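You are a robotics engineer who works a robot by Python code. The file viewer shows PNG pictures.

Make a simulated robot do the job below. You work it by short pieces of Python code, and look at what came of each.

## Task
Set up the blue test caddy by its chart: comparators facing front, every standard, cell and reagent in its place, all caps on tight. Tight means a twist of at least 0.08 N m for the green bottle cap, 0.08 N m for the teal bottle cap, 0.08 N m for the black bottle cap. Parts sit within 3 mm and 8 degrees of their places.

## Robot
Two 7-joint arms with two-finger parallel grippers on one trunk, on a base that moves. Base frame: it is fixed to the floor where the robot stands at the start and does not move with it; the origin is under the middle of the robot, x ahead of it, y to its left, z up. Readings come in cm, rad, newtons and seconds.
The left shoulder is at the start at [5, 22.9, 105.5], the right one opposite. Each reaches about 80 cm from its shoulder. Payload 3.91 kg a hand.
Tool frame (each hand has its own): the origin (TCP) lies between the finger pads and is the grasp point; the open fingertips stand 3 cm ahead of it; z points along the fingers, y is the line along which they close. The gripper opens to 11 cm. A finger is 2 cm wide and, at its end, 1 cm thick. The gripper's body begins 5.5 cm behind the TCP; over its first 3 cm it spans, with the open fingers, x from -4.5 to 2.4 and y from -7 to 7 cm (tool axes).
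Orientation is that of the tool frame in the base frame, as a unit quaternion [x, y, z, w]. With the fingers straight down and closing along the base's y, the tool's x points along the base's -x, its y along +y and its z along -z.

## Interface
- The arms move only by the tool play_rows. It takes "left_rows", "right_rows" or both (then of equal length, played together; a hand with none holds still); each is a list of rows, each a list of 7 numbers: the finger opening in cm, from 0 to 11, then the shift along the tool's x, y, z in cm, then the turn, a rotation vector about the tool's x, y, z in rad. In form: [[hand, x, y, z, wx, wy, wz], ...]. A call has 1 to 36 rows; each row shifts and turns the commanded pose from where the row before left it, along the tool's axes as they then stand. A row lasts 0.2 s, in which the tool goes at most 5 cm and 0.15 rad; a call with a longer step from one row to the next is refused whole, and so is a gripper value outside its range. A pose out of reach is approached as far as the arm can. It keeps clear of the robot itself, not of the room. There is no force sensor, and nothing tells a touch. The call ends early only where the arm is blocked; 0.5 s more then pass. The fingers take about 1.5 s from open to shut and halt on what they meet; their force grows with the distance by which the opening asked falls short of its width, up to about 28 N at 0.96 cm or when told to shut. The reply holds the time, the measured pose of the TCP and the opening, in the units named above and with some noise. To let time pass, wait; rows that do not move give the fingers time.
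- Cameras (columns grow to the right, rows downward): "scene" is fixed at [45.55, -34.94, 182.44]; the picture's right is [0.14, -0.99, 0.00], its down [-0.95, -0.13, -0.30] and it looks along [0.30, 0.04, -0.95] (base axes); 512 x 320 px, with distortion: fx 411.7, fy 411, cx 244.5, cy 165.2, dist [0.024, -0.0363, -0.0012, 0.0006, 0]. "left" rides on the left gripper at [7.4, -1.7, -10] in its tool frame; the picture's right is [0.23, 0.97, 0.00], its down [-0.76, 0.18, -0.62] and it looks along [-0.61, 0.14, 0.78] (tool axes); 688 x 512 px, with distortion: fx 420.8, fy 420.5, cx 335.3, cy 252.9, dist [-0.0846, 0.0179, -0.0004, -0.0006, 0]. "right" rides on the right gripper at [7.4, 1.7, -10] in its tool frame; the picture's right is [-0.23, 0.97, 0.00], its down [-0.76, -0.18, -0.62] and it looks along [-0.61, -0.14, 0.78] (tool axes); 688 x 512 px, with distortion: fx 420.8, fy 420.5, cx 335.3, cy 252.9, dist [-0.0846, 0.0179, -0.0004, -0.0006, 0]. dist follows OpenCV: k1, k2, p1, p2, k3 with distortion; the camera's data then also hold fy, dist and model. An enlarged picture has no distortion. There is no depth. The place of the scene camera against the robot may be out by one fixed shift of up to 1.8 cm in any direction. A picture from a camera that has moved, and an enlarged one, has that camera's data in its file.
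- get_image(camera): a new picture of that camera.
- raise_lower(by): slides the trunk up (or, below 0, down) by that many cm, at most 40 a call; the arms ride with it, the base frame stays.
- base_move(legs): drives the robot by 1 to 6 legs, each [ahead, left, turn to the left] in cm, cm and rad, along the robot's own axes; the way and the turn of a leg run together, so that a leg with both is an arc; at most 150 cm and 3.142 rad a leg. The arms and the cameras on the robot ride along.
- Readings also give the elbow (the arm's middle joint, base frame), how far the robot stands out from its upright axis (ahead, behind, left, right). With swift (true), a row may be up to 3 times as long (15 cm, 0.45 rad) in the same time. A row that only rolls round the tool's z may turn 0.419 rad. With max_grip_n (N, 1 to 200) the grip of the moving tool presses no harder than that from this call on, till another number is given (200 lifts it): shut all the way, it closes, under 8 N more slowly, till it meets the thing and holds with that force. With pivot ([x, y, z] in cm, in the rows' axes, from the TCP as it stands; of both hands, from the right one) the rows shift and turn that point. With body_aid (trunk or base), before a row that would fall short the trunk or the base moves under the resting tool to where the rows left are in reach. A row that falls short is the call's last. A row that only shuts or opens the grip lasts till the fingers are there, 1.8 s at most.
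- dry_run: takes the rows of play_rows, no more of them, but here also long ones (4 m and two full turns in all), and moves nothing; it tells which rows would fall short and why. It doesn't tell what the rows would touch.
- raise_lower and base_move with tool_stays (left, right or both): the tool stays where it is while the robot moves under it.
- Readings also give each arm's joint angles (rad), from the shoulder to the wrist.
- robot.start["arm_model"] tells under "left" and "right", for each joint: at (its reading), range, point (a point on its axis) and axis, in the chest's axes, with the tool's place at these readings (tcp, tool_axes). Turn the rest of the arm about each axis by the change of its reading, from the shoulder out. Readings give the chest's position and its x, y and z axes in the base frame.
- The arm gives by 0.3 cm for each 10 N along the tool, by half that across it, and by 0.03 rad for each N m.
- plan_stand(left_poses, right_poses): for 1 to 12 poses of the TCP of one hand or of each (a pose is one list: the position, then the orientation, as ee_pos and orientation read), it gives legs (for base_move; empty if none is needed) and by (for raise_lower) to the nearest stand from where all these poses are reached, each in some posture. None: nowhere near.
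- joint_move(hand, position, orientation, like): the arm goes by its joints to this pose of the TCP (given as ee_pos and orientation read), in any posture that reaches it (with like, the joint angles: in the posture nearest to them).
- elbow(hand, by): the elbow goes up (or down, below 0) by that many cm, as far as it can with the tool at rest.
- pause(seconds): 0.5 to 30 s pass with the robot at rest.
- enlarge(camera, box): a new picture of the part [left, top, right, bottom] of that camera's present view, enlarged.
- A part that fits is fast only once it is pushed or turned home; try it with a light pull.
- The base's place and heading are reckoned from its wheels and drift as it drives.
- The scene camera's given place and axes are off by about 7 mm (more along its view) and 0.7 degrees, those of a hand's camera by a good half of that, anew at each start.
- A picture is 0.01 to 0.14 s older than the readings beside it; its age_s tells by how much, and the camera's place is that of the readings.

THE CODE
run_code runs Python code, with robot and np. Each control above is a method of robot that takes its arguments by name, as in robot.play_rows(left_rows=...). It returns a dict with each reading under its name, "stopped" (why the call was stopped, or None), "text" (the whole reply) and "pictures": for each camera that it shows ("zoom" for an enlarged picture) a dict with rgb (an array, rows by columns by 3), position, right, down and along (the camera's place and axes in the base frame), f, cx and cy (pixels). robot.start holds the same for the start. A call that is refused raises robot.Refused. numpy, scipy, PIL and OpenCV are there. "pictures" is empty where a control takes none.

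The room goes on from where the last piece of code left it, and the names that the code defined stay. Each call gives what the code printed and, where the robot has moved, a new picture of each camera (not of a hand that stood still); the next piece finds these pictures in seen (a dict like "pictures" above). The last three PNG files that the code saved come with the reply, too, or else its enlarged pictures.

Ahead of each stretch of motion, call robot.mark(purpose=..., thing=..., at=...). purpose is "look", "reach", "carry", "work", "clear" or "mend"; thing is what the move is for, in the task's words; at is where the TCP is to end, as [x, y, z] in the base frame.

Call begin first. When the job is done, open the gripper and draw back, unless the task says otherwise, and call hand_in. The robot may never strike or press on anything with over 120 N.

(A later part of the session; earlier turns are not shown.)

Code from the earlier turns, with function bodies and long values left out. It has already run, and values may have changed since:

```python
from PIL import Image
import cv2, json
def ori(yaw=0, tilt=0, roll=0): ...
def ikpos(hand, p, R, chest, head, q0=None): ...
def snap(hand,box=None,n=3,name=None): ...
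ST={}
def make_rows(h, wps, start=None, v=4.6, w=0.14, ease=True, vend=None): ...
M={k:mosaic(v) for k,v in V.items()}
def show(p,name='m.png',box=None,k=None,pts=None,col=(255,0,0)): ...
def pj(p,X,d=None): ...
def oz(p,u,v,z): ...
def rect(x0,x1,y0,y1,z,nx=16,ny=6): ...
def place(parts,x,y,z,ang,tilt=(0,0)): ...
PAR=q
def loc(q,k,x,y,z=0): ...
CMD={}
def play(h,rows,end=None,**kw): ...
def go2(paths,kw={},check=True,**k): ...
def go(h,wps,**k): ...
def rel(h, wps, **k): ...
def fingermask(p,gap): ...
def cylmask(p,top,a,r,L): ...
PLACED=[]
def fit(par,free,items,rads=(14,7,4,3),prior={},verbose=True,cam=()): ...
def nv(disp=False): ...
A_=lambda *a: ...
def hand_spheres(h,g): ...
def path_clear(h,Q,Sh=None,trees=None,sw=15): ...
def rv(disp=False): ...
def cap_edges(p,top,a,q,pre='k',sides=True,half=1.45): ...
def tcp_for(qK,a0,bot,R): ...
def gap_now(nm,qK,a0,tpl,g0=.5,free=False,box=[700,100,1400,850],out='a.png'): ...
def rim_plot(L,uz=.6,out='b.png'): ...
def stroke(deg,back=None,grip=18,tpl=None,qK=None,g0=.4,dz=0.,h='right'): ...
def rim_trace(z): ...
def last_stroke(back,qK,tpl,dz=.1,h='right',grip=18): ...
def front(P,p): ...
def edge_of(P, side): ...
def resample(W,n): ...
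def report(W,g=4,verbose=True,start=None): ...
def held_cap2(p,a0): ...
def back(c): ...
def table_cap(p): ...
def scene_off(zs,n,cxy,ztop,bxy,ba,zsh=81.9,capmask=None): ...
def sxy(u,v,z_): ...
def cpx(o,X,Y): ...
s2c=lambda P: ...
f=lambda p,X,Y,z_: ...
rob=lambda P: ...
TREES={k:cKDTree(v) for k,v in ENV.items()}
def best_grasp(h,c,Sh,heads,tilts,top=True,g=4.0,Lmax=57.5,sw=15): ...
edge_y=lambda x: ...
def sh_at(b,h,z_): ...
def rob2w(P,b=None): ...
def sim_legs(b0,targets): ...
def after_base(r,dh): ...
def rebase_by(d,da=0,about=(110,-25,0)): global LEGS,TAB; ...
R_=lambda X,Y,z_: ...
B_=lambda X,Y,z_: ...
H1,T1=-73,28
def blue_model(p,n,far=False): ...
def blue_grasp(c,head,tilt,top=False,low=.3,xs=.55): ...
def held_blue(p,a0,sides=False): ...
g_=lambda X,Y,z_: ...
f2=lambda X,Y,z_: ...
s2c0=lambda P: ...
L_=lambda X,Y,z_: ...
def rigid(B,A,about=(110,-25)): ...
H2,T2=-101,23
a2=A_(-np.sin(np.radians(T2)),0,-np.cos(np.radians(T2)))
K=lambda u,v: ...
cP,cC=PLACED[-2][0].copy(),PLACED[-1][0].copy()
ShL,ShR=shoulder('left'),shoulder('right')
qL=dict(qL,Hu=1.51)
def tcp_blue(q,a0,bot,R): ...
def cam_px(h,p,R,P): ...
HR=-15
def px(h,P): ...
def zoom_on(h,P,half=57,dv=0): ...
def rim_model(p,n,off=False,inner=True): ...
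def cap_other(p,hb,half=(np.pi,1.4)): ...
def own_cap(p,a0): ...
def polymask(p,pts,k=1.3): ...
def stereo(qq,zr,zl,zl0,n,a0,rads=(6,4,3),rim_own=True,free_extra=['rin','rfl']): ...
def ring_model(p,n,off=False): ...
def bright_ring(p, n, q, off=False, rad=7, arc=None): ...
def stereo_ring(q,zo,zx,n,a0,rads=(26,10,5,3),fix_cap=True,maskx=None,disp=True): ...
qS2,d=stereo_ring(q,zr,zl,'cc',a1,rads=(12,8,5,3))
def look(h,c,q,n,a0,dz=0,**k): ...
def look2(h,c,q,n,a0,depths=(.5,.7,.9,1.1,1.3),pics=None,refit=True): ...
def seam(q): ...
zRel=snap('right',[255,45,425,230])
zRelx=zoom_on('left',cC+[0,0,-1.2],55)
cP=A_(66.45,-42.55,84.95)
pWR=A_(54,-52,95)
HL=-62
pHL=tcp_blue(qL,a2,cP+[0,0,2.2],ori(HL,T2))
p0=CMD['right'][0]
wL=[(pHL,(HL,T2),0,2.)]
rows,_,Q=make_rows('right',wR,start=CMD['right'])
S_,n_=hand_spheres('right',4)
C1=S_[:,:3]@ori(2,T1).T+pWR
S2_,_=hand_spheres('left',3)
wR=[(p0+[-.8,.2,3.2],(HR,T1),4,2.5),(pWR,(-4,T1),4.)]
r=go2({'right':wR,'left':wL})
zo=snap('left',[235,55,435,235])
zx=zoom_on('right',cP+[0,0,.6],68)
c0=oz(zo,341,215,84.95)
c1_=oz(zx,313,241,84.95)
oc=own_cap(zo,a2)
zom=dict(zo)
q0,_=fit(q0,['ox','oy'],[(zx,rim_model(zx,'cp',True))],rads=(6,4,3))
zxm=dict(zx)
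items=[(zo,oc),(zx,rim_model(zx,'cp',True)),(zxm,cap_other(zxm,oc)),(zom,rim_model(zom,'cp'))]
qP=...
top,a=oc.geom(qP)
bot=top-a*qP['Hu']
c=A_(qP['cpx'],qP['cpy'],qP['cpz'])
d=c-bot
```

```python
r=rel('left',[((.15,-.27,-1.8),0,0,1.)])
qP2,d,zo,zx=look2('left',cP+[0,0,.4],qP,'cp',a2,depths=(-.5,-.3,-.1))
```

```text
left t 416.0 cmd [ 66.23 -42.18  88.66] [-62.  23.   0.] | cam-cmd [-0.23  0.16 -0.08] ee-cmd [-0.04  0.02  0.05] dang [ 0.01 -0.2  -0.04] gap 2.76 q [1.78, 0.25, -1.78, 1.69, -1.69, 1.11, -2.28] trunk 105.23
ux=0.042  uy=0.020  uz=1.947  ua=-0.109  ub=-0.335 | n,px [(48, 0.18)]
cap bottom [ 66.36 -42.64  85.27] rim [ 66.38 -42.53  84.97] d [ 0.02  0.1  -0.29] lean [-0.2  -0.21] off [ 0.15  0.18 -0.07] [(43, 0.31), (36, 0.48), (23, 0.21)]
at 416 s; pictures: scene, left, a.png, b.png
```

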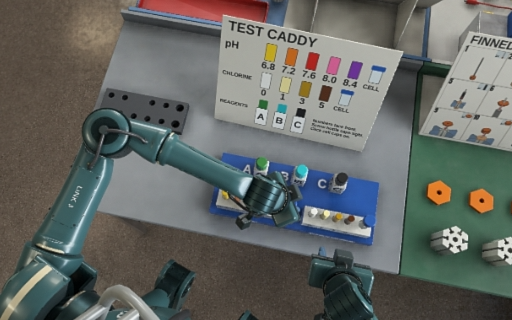

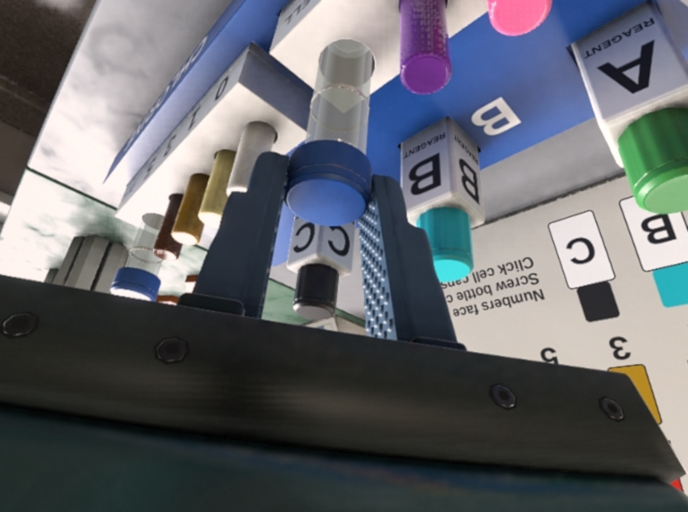

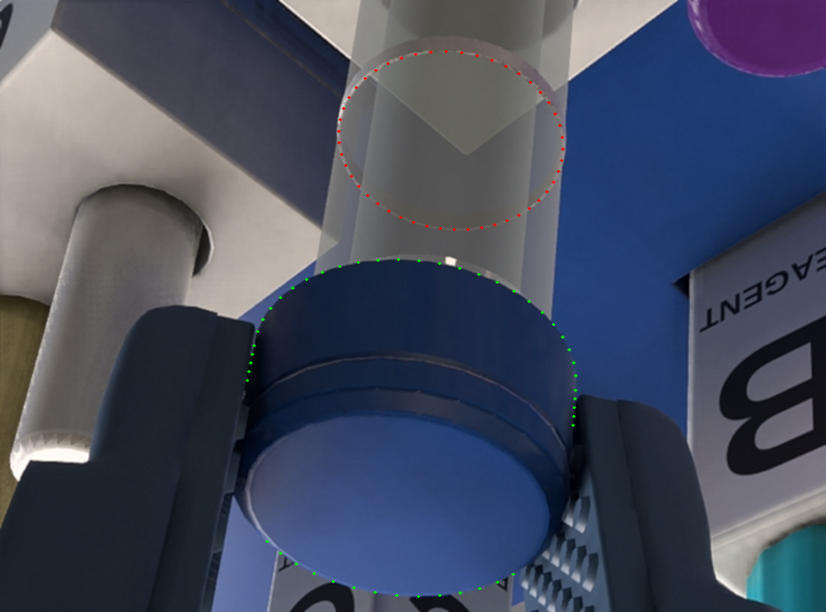

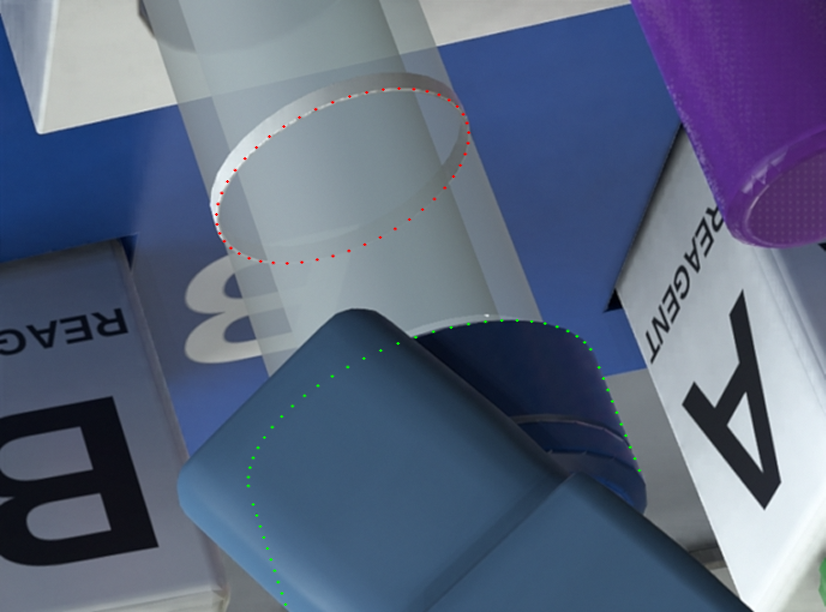

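```python
z00=CMD['left'][0][2]
robot.mark(purpose='work',thing='cell cap',at=(CMD['left'][0]-[0,0,1.8]).round(1).tolist())
r=rel('left',[((.02,.09,-.2),0,0,.3),((.02,.09,-.85),0,0,.3)])
qP3,d,zo,zx=look2('left',cP,qP2,'cp',a2,depths=(0,.3,.55))
```

```text
left t 417.1 cmd [ 66.25 -42.09  87.81] [-62.  23.   0.] | cam-cmd [-0.12  0.25 -0.09] ee-cmd [-0.07  0.27 -0.01] dang [ 0.04 -0.19 -0.18] gap 2.76 q [1.77, 0.25, -1.8, 1.7, -1.7, 1.1, -2.27] trunk 105.23
ux=0.041  uy=0.022  uz=1.950  ua=-0.206  ub=-0.217 | n,px [(48, 0.18)]
cap bottom [ 66.49 -42.46  84.4 ] rim [ 66.47 -42.5   84.92] d [-0.02 -0.03  0.52] lean [-0.04 -0.01] off [0.01 0.13 0.03] [(26, 0.47), (31, 0.46), (21, 0.12)]
at 417 s; pictures: scene, left, a.png, b.png
```

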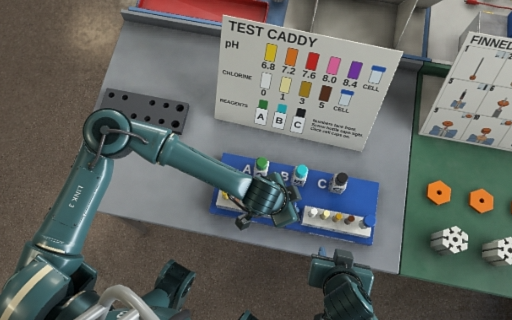

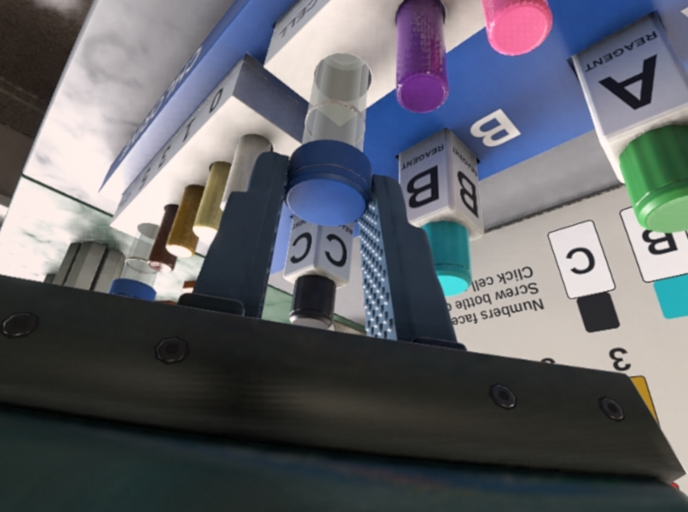

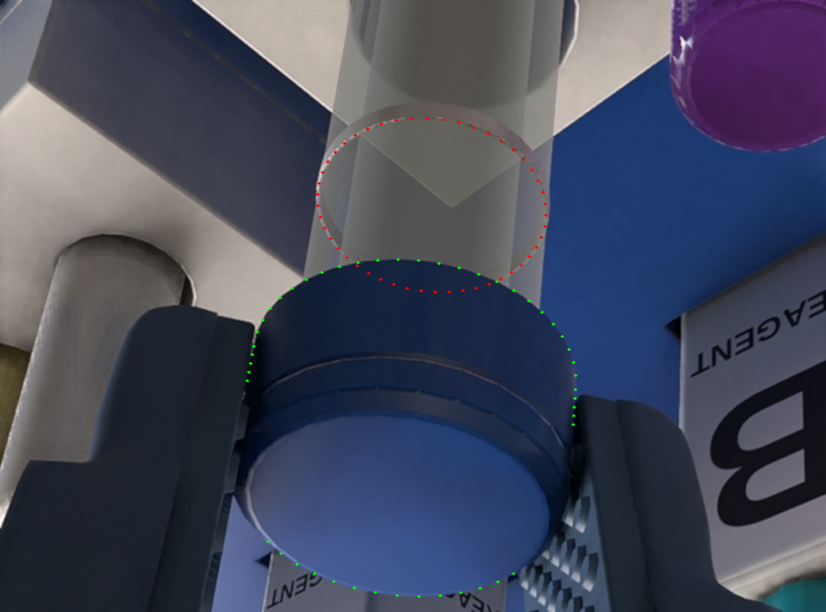

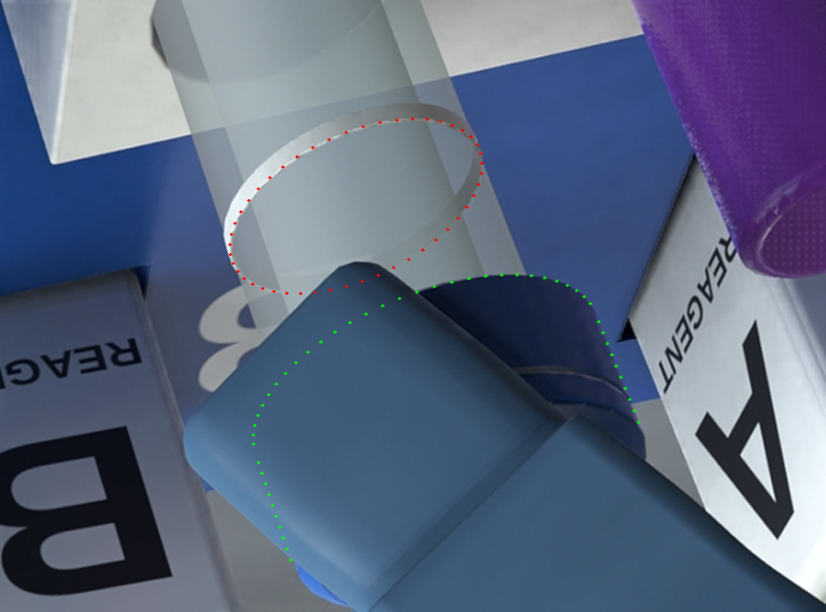

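```python
r=rel('left',[((0,-.02,-1.08),0,0,.27)])
qP4,d,zo,zx=look2('left',cP,qP3,'cp',a2,depths=(.9,1.05));zPressL=(zo,zx)
print('commanded depth',round(z00-CMD['left'][0][2]-.31,2))
```

```text
left t 418.5 cmd [ 66.25 -42.11  86.73] [-62.  23.   0.] | cam-cmd [-0.07  0.25  0.6 ] ee-cmd [-0.01  0.1   0.57] dang [-0.05  0.12  0.03] gap 2.77 q [1.76, 0.25, -1.8, 1.69, -1.72, 1.09, -2.26] trunk 105.33
ux=0.038  uy=0.022  uz=1.955  ua=-0.136  ub=-0.264 | n,px [(48, 0.19)]
cap bottom [ 66.55 -42.5   84.02] rim [ 66.52 -42.48  85.05] d [-0.03  0.02  1.04] lean [-0.36  0.1 ] off [-0.22  0.03  0.01] [(21, 0.49), (28, 0.65), (20, 0.22)]
commanded depth 1.62
at 419 s; pictures: scene, left, a.png, b.png
```

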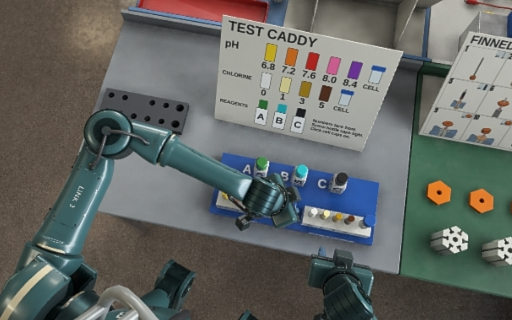

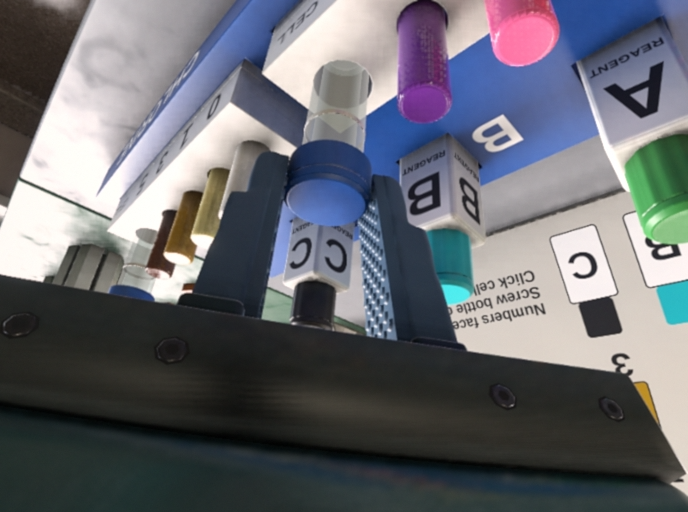

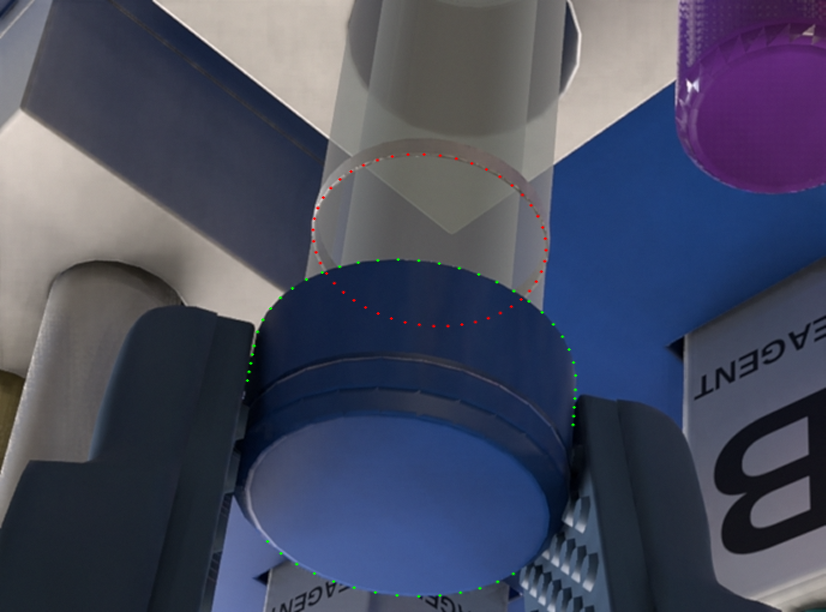

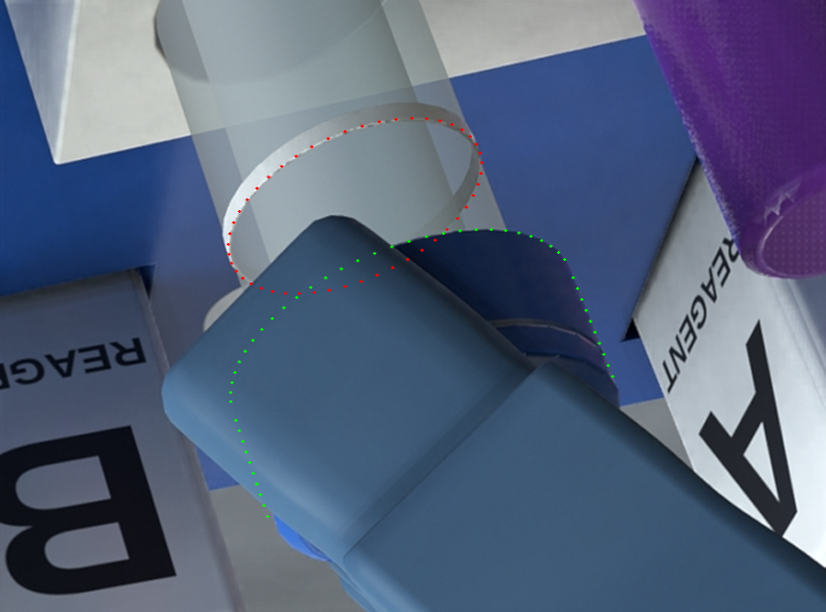

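```python
r=rel('left',[((0,.02,1.0),0,0,.35)])
qP5,d,zo,zx=look2('left',cP,dict(qP4,oz=qP4['oz']+.4),'cp',a2,depths=(.6,1.02))
Image.fromarray(np.hstack([zPressL[1]['rgb'],zx['rgb']])).save('c.png')
```

```text
left t 419.6 cmd [ 66.25 -42.09  87.73] [-62.  23.   0.] | cam-cmd [-0.05  0.18 -0.27] ee-cmd [ 0.07  0.1  -0.1 ] dang [ 0.04 -0.2  -0.11] gap 2.76 q [1.76, 0.25, -1.8, 1.69, -1.71, 1.1, -2.27] trunk 105.27
ux=0.036  uy=0.023  uz=1.953  ua=-0.001  ub=-0.249 | n,px [(48, 0.18)]
cap bottom [ 66.56 -42.53  84.14] rim [ 66.51 -42.46  85.21] d [-0.06  0.06  1.07] lean [-0.02 -0.23] off [-0.47  0.    0.25] [(18, 0.23), (24, 0.44), (12, 0.29)]
at 420 s; pictures: scene, left, a.png, b.png, c.png
```

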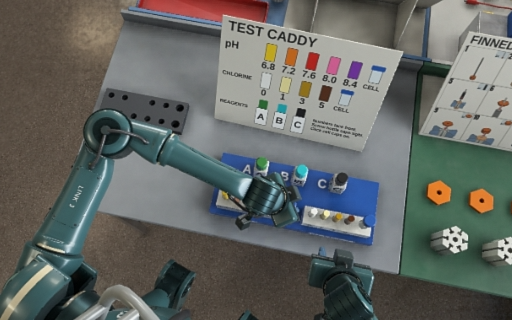

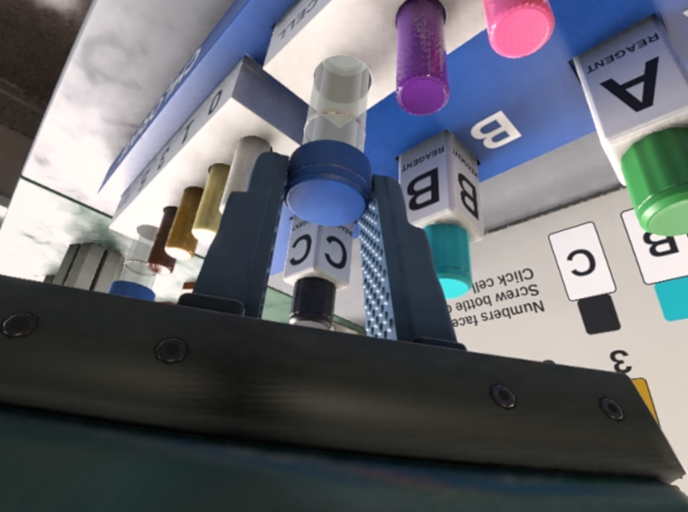

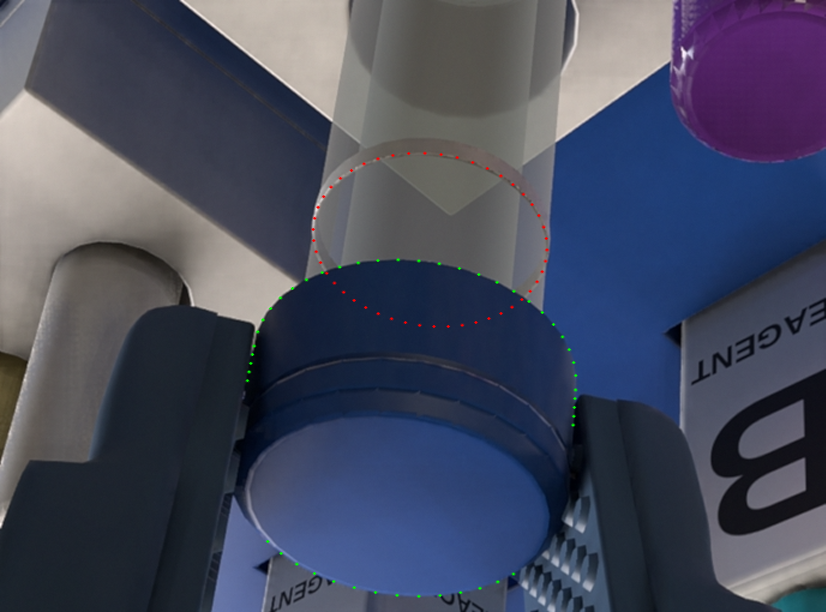

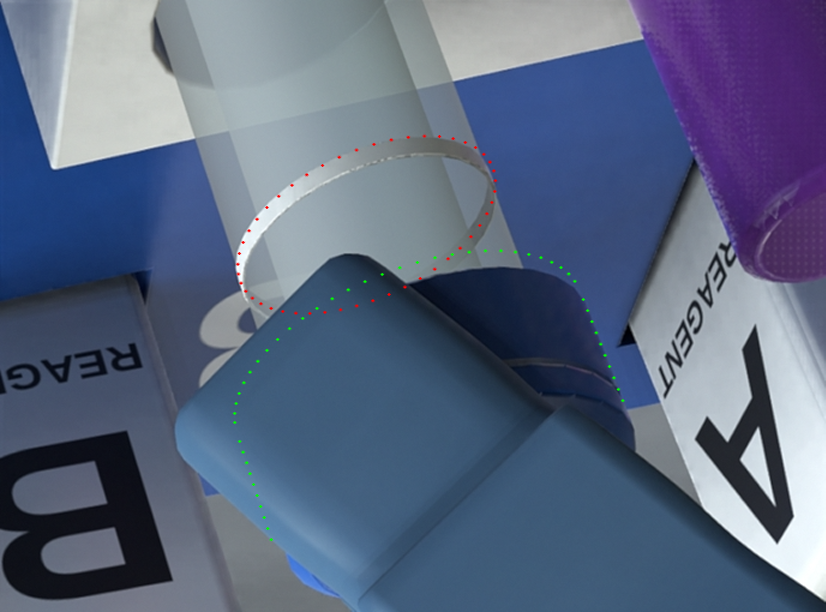

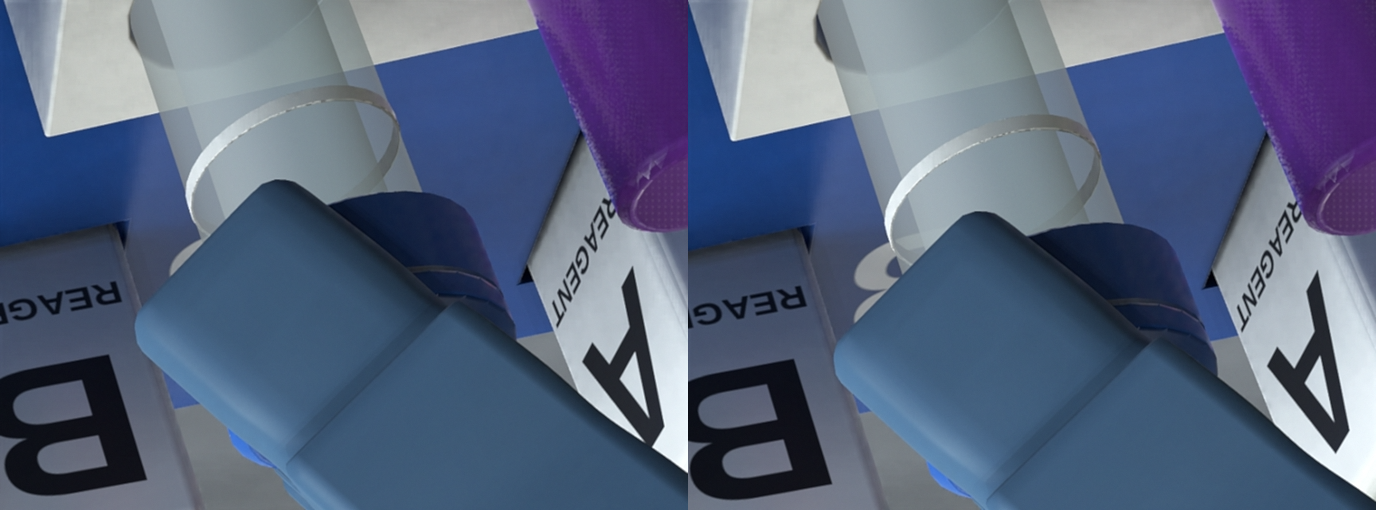

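```python
r=rel('left',[((0,0,-.47),0,0,.25)])
pWL=A_(54.5,-29.5,95)
robot.mark(purpose='clear',thing='cell cap',at=pWL.round(1).tolist())
r=play('left',[[4.0,0,0,0,0,0,0]])
zx2=zoom_on('right',cP+[0,0,-1.2],55)
p0=CMD['left'][0];wL=[(p0+[-.4,.7,3.4],(HL,T2),4,2.5),(pWL,(-20,26),5.)]
rows,_,Q=make_rows('left',wL,start=CMD['left']);print(len(rows),path_clear('left',Q[1:],ShL,TREES))
print(ikpos('left',pWL,ori(-20,26),ST['chest position'],ST['robot x, y, heading'][2],np.array(ST['left_joint angles']))[1].round(2))
C2=S2_[:,:3]@ori(-20,26).T+pWL;C1=S_[:,:3]@CMD['right'][1].T+CMD['right'][0];print('hands apart',(np.linalg.norm(C1[:,None]-C2,axis=2)-S_[:,3][:,None]-S2_[:,3]).min().round(1))
r=go('left',wL);print(r['stopped'])
Image.fromarray(np.hstack([zPressL[1]['rgb'],zx2['rgb']])).save('c.png')
nl=nv();nr=rv();pl,pr=M[nl],M[nr]
Image.fromarray(cv2.resize(pl['rgb'][::-1,::-1],None,fx=.6,fy=.6,interpolation=cv2.INTER_AREA)).save('a.png');Image.fromarray(cv2.resize(pr['rgb'][::-1,::-1],None,fx=.6,fy=.6,interpolation=cv2.INTER_AREA)).save('b.png')
```

```text
left t 420.4 cmd [ 66.25 -42.09  87.26] [-62.  23.   0.] | cam-cmd [-0.09  0.22  0.06] ee-cmd [-0.01  0.23 -0.01] dang [-0.02  0.01 -0.07] gap 2.76 q [1.76, 0.25, -1.8, 1.69, -1.72, 1.1, -2.27] trunk 105.28
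left t 421.0 cmd [ 66.25 -42.09  87.26] [-62.  23.   0.] | cam-cmd [-0.17  0.33 -0.03] ee-cmd [-0.05  0.08 -0.14] dang [-0.05 -0.08 -0.05] gap 3.98 q [1.76, 0.25, -1.8, 1.7, -1.72, 1.09, -2.26] trunk 105.27
8 {'cells': (1.0, 'tip', 0), 'AB': (5.0, 'tip', 0)}
[ 2.12  0.25 -1.71  2.26 -1.56  1.46 -1.05]
hands apart 11.3
left t 423.3 cmd [ 54.5 -29.5  95. ] [-20.  26.   0.] | cam-cmd [-0.02  0.13 -0.14] ee-cmd [ 0.05  0.14 -0.18] dang [0.06 0.31 0.15] gap 5.22 q [2.1, 0.25, -1.7, 2.27, -1.57, 1.48, -1.04] trunk 105.27
None
at 423 s; pictures: scene, left, c.png, a.png, b.png
```

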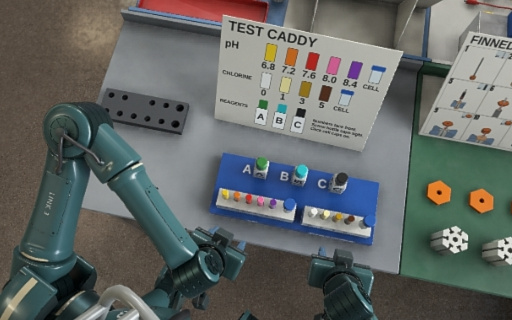

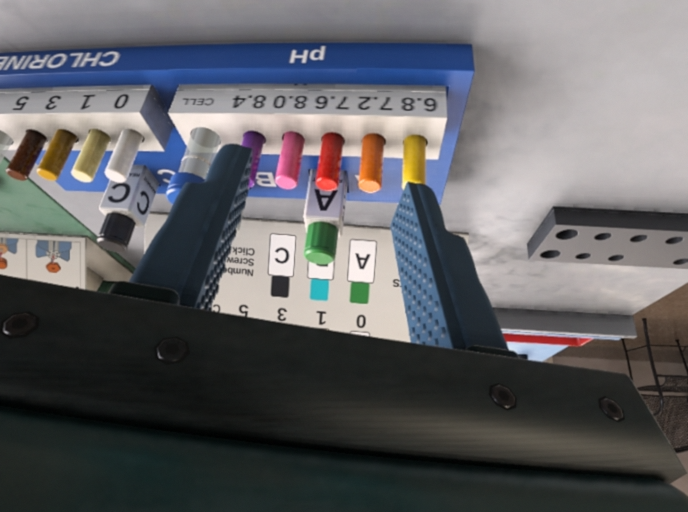

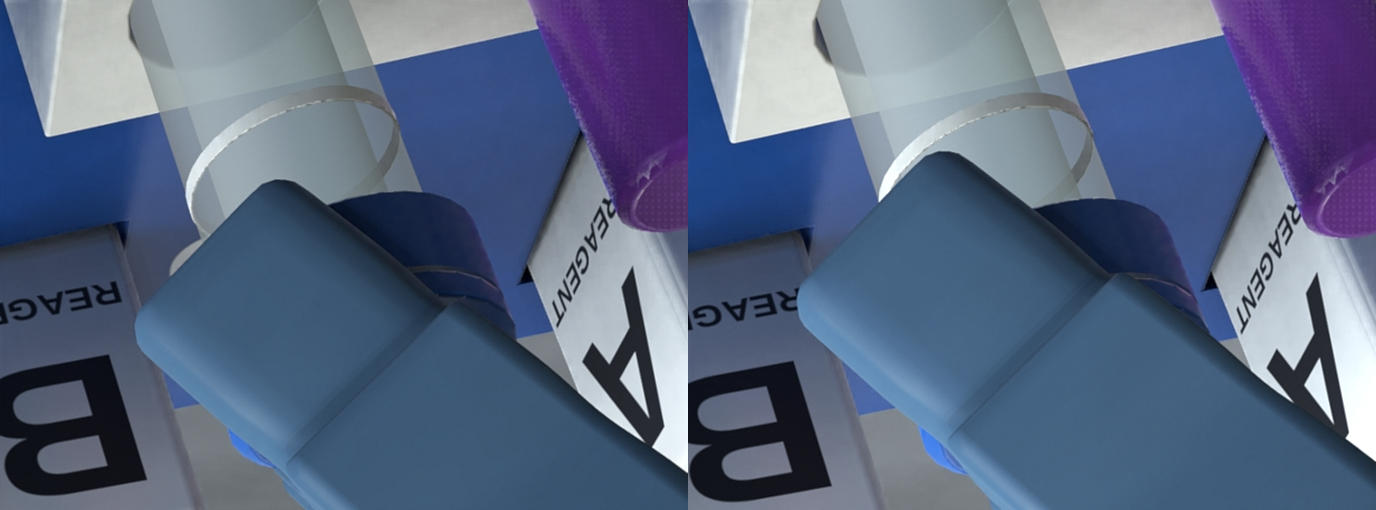

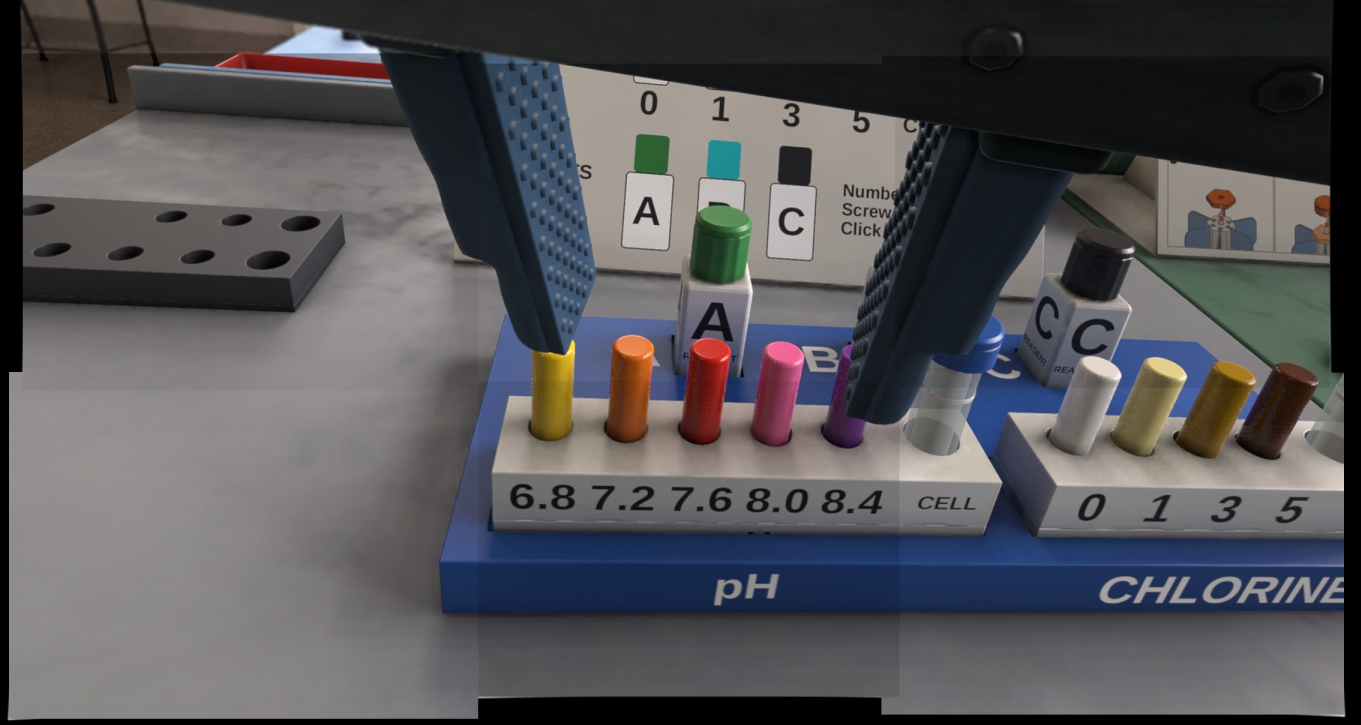

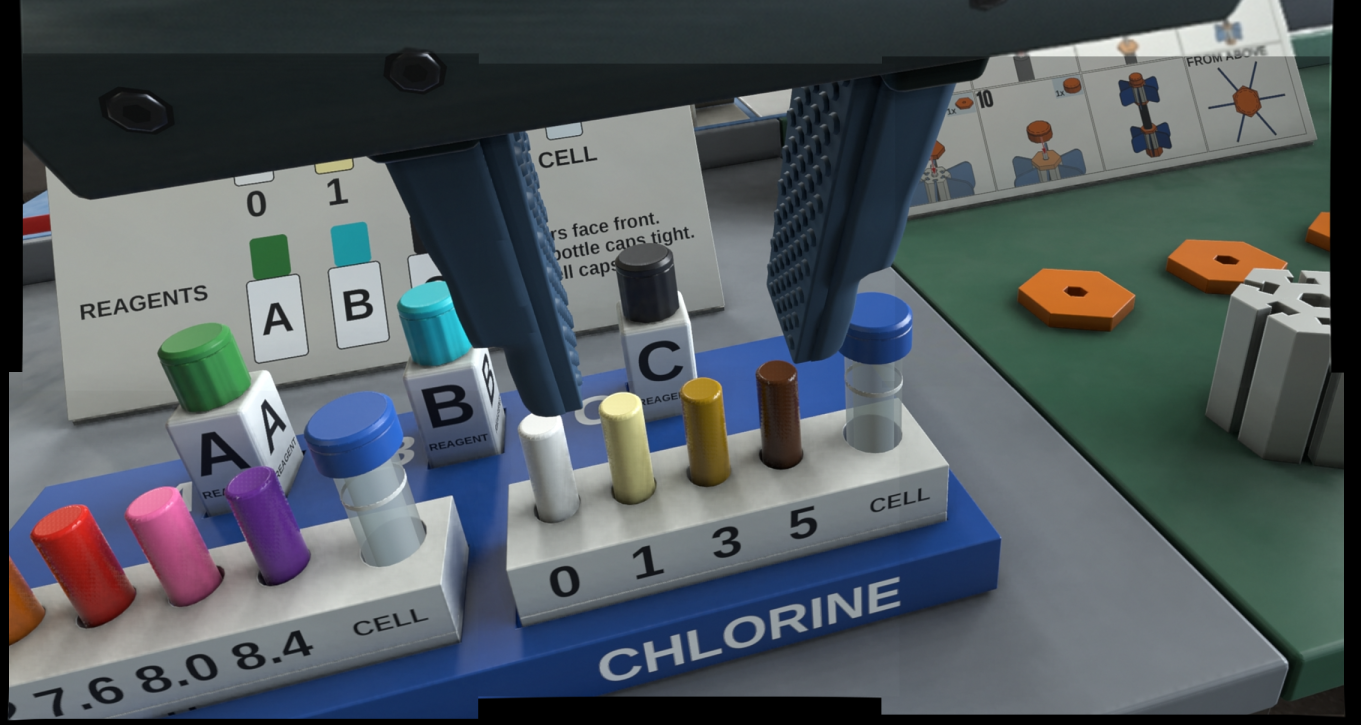

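```python
def own_offset(p):
    def m(q):
        parts=[place(rect(-q['Lc']/2,q['Lc']/2,-q['Wc']/2,q['Wc']/2,2.8,30,12)[:1]+rect(-q['Lc']/2,q['Lc']/2,-q['Wc']/2,q['Wc']/2,2.8,30,12)[2:],q['clx'],q['cly'],q['kz'],q['cla']),
               place(rect(-q['Lk']/2,q['Lk']/2,-q['Wk']/2,q['Wk']/2,0,60,20)[:1]+rect(-q['Lk']/2,q['Lk']/2,-q['Wk']/2,q['Wk']/2,0,60,20)[2:],q['kx'],q['ky'],q['kz'],q['ka'])]
        return np.vstack([a for a,b in parts])+[q['ox'],q['oy'],q['oz']],np.vstack([b for a,b in parts])
    p['mask']=fingermask(p,4.1);q,_=fit(dict(PAR,ox=0,oy=0,oz=0),['ox','oy','oz'],[(p,m)],rads=(20,12,8,5,3));return A_(q['ox'],q['oy'],q['oz'])
o_=own_offset(pr);zk=PAR['kz']+o_[2];print('caddy top',round(zk,2))
for n,dd in zip('ABC',(-10,0,10)):
    c=np.array(loc(PAR,'k',dd,PAR['py']))+o_;q=dict(PAR,kx_=c[0],ky_=c[1],kz_=zk+8.33)
    mf=lambda q:cap_edges(pr,A_(q['kx_'],q['ky_'],q['kz_']),A_(0,0,1.),dict(q,fk=1.18),'k',sides=True,half=.5)
    q,_=fit(q,['kx_','ky_','kz_'],[(pr,mf)],rads=(12,8,5,3),prior=dict(kx_=(c[0],.06),ky_=(c[1],.06)),verbose=False)
    print(n,'cap top over caddy',round(q['kz_']-zk,2),'(seated: 8.33) off pocket',(A_(q['kx_'],q['ky_'])-c[:2]).round(2))
for n,(c,k) in zip(('pH','Cl'),PLACED[-2:]):
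    c=c+o_;q=dict(qS2,bbx=c[0],bby=c[1],bbz=zk+7.15,fu=1.3)
    q,_=fit(q,['bbx','bby','bbz'],[(pr,blue_model(pr,'bb'))],rads=(14,8,5,3),prior=dict(bbx=(c[0],.1),bby=(c[1],.1)),verbose=False)
    print(n,'cap top over caddy',round(q['bbz']+q['Hu']-zk,2),(A_(q['bbx'],q['bby'])-c[:2]).round(2))
s0=robot.start['pictures']['scene']['rgb'];s1_=snap('scene')['rgb']
Image.fromarray(cv2.resize(np.vstack([s0,s1_]),None,fx=1.6,fy=1.6,interpolation=cv2.INTER_CUBIC)).save('a.png')
zs=snap('scene',[200,130,392,250]);show(zs,'b.png',None,2.)
print(ST['left_finger_gap'],ST['right_finger_gap'])
```

```text
ox=-0.061  oy=0.003  oz=-0.016 | n,px [(103, 0.36)]
caddy top 76.78
A cap top over caddy 8.27 (seated: 8.33) off pocket [0.01 0.05]
B cap top over caddy 8.26 (seated: 8.33) off pocket [-0.03  0.06]
C cap top over caddy 8.33 (seated: 8.33) off pocket [0.01 0.12]
pH cap top over caddy 8.62 [0.22 0.24]
Cl cap top over caddy 8.54 [0.09 0.11]
5.22 4.05
at 423 s; pictures: a.png, b.png
```

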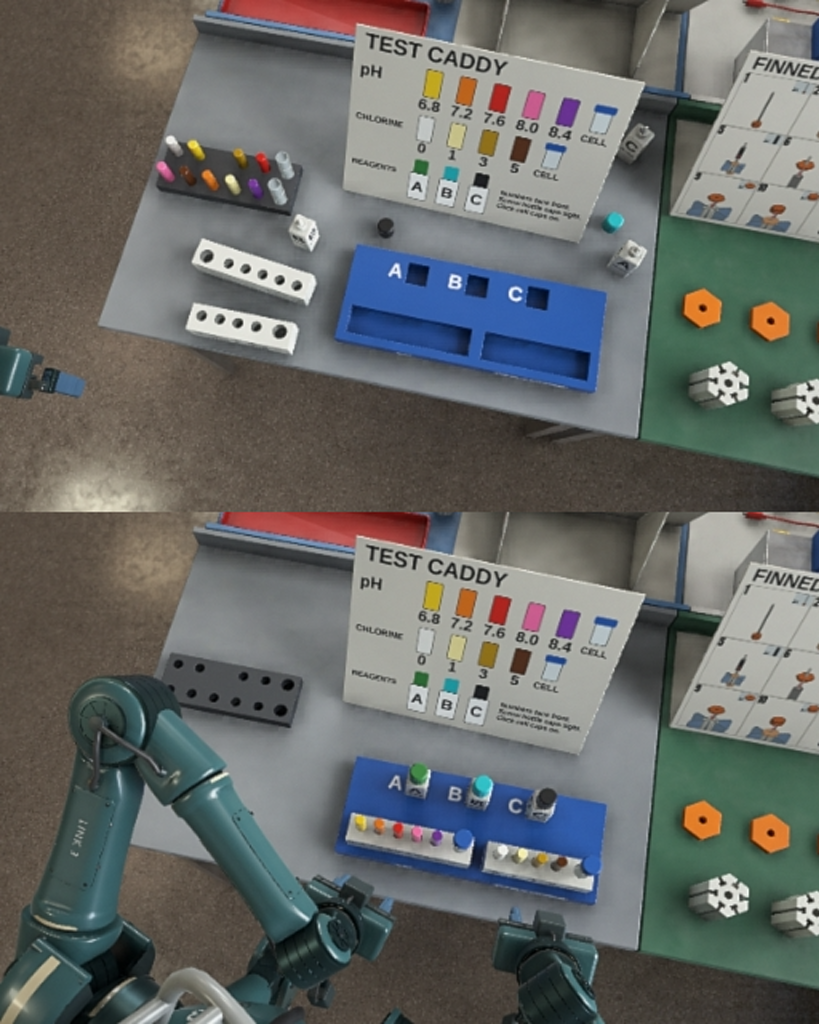

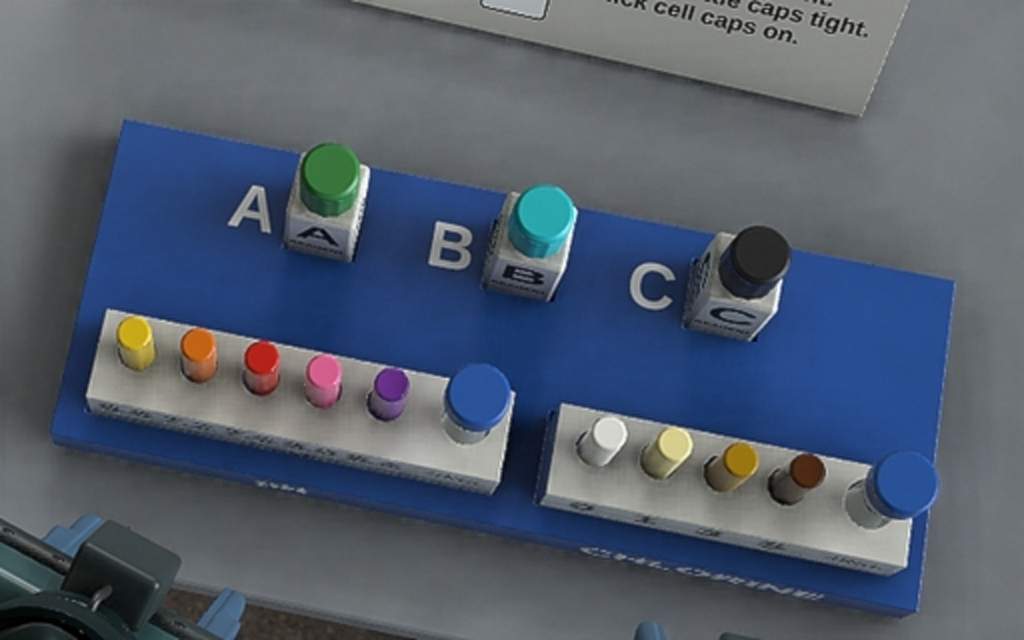

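Request:
hand_in()

```text
Handed in.
```

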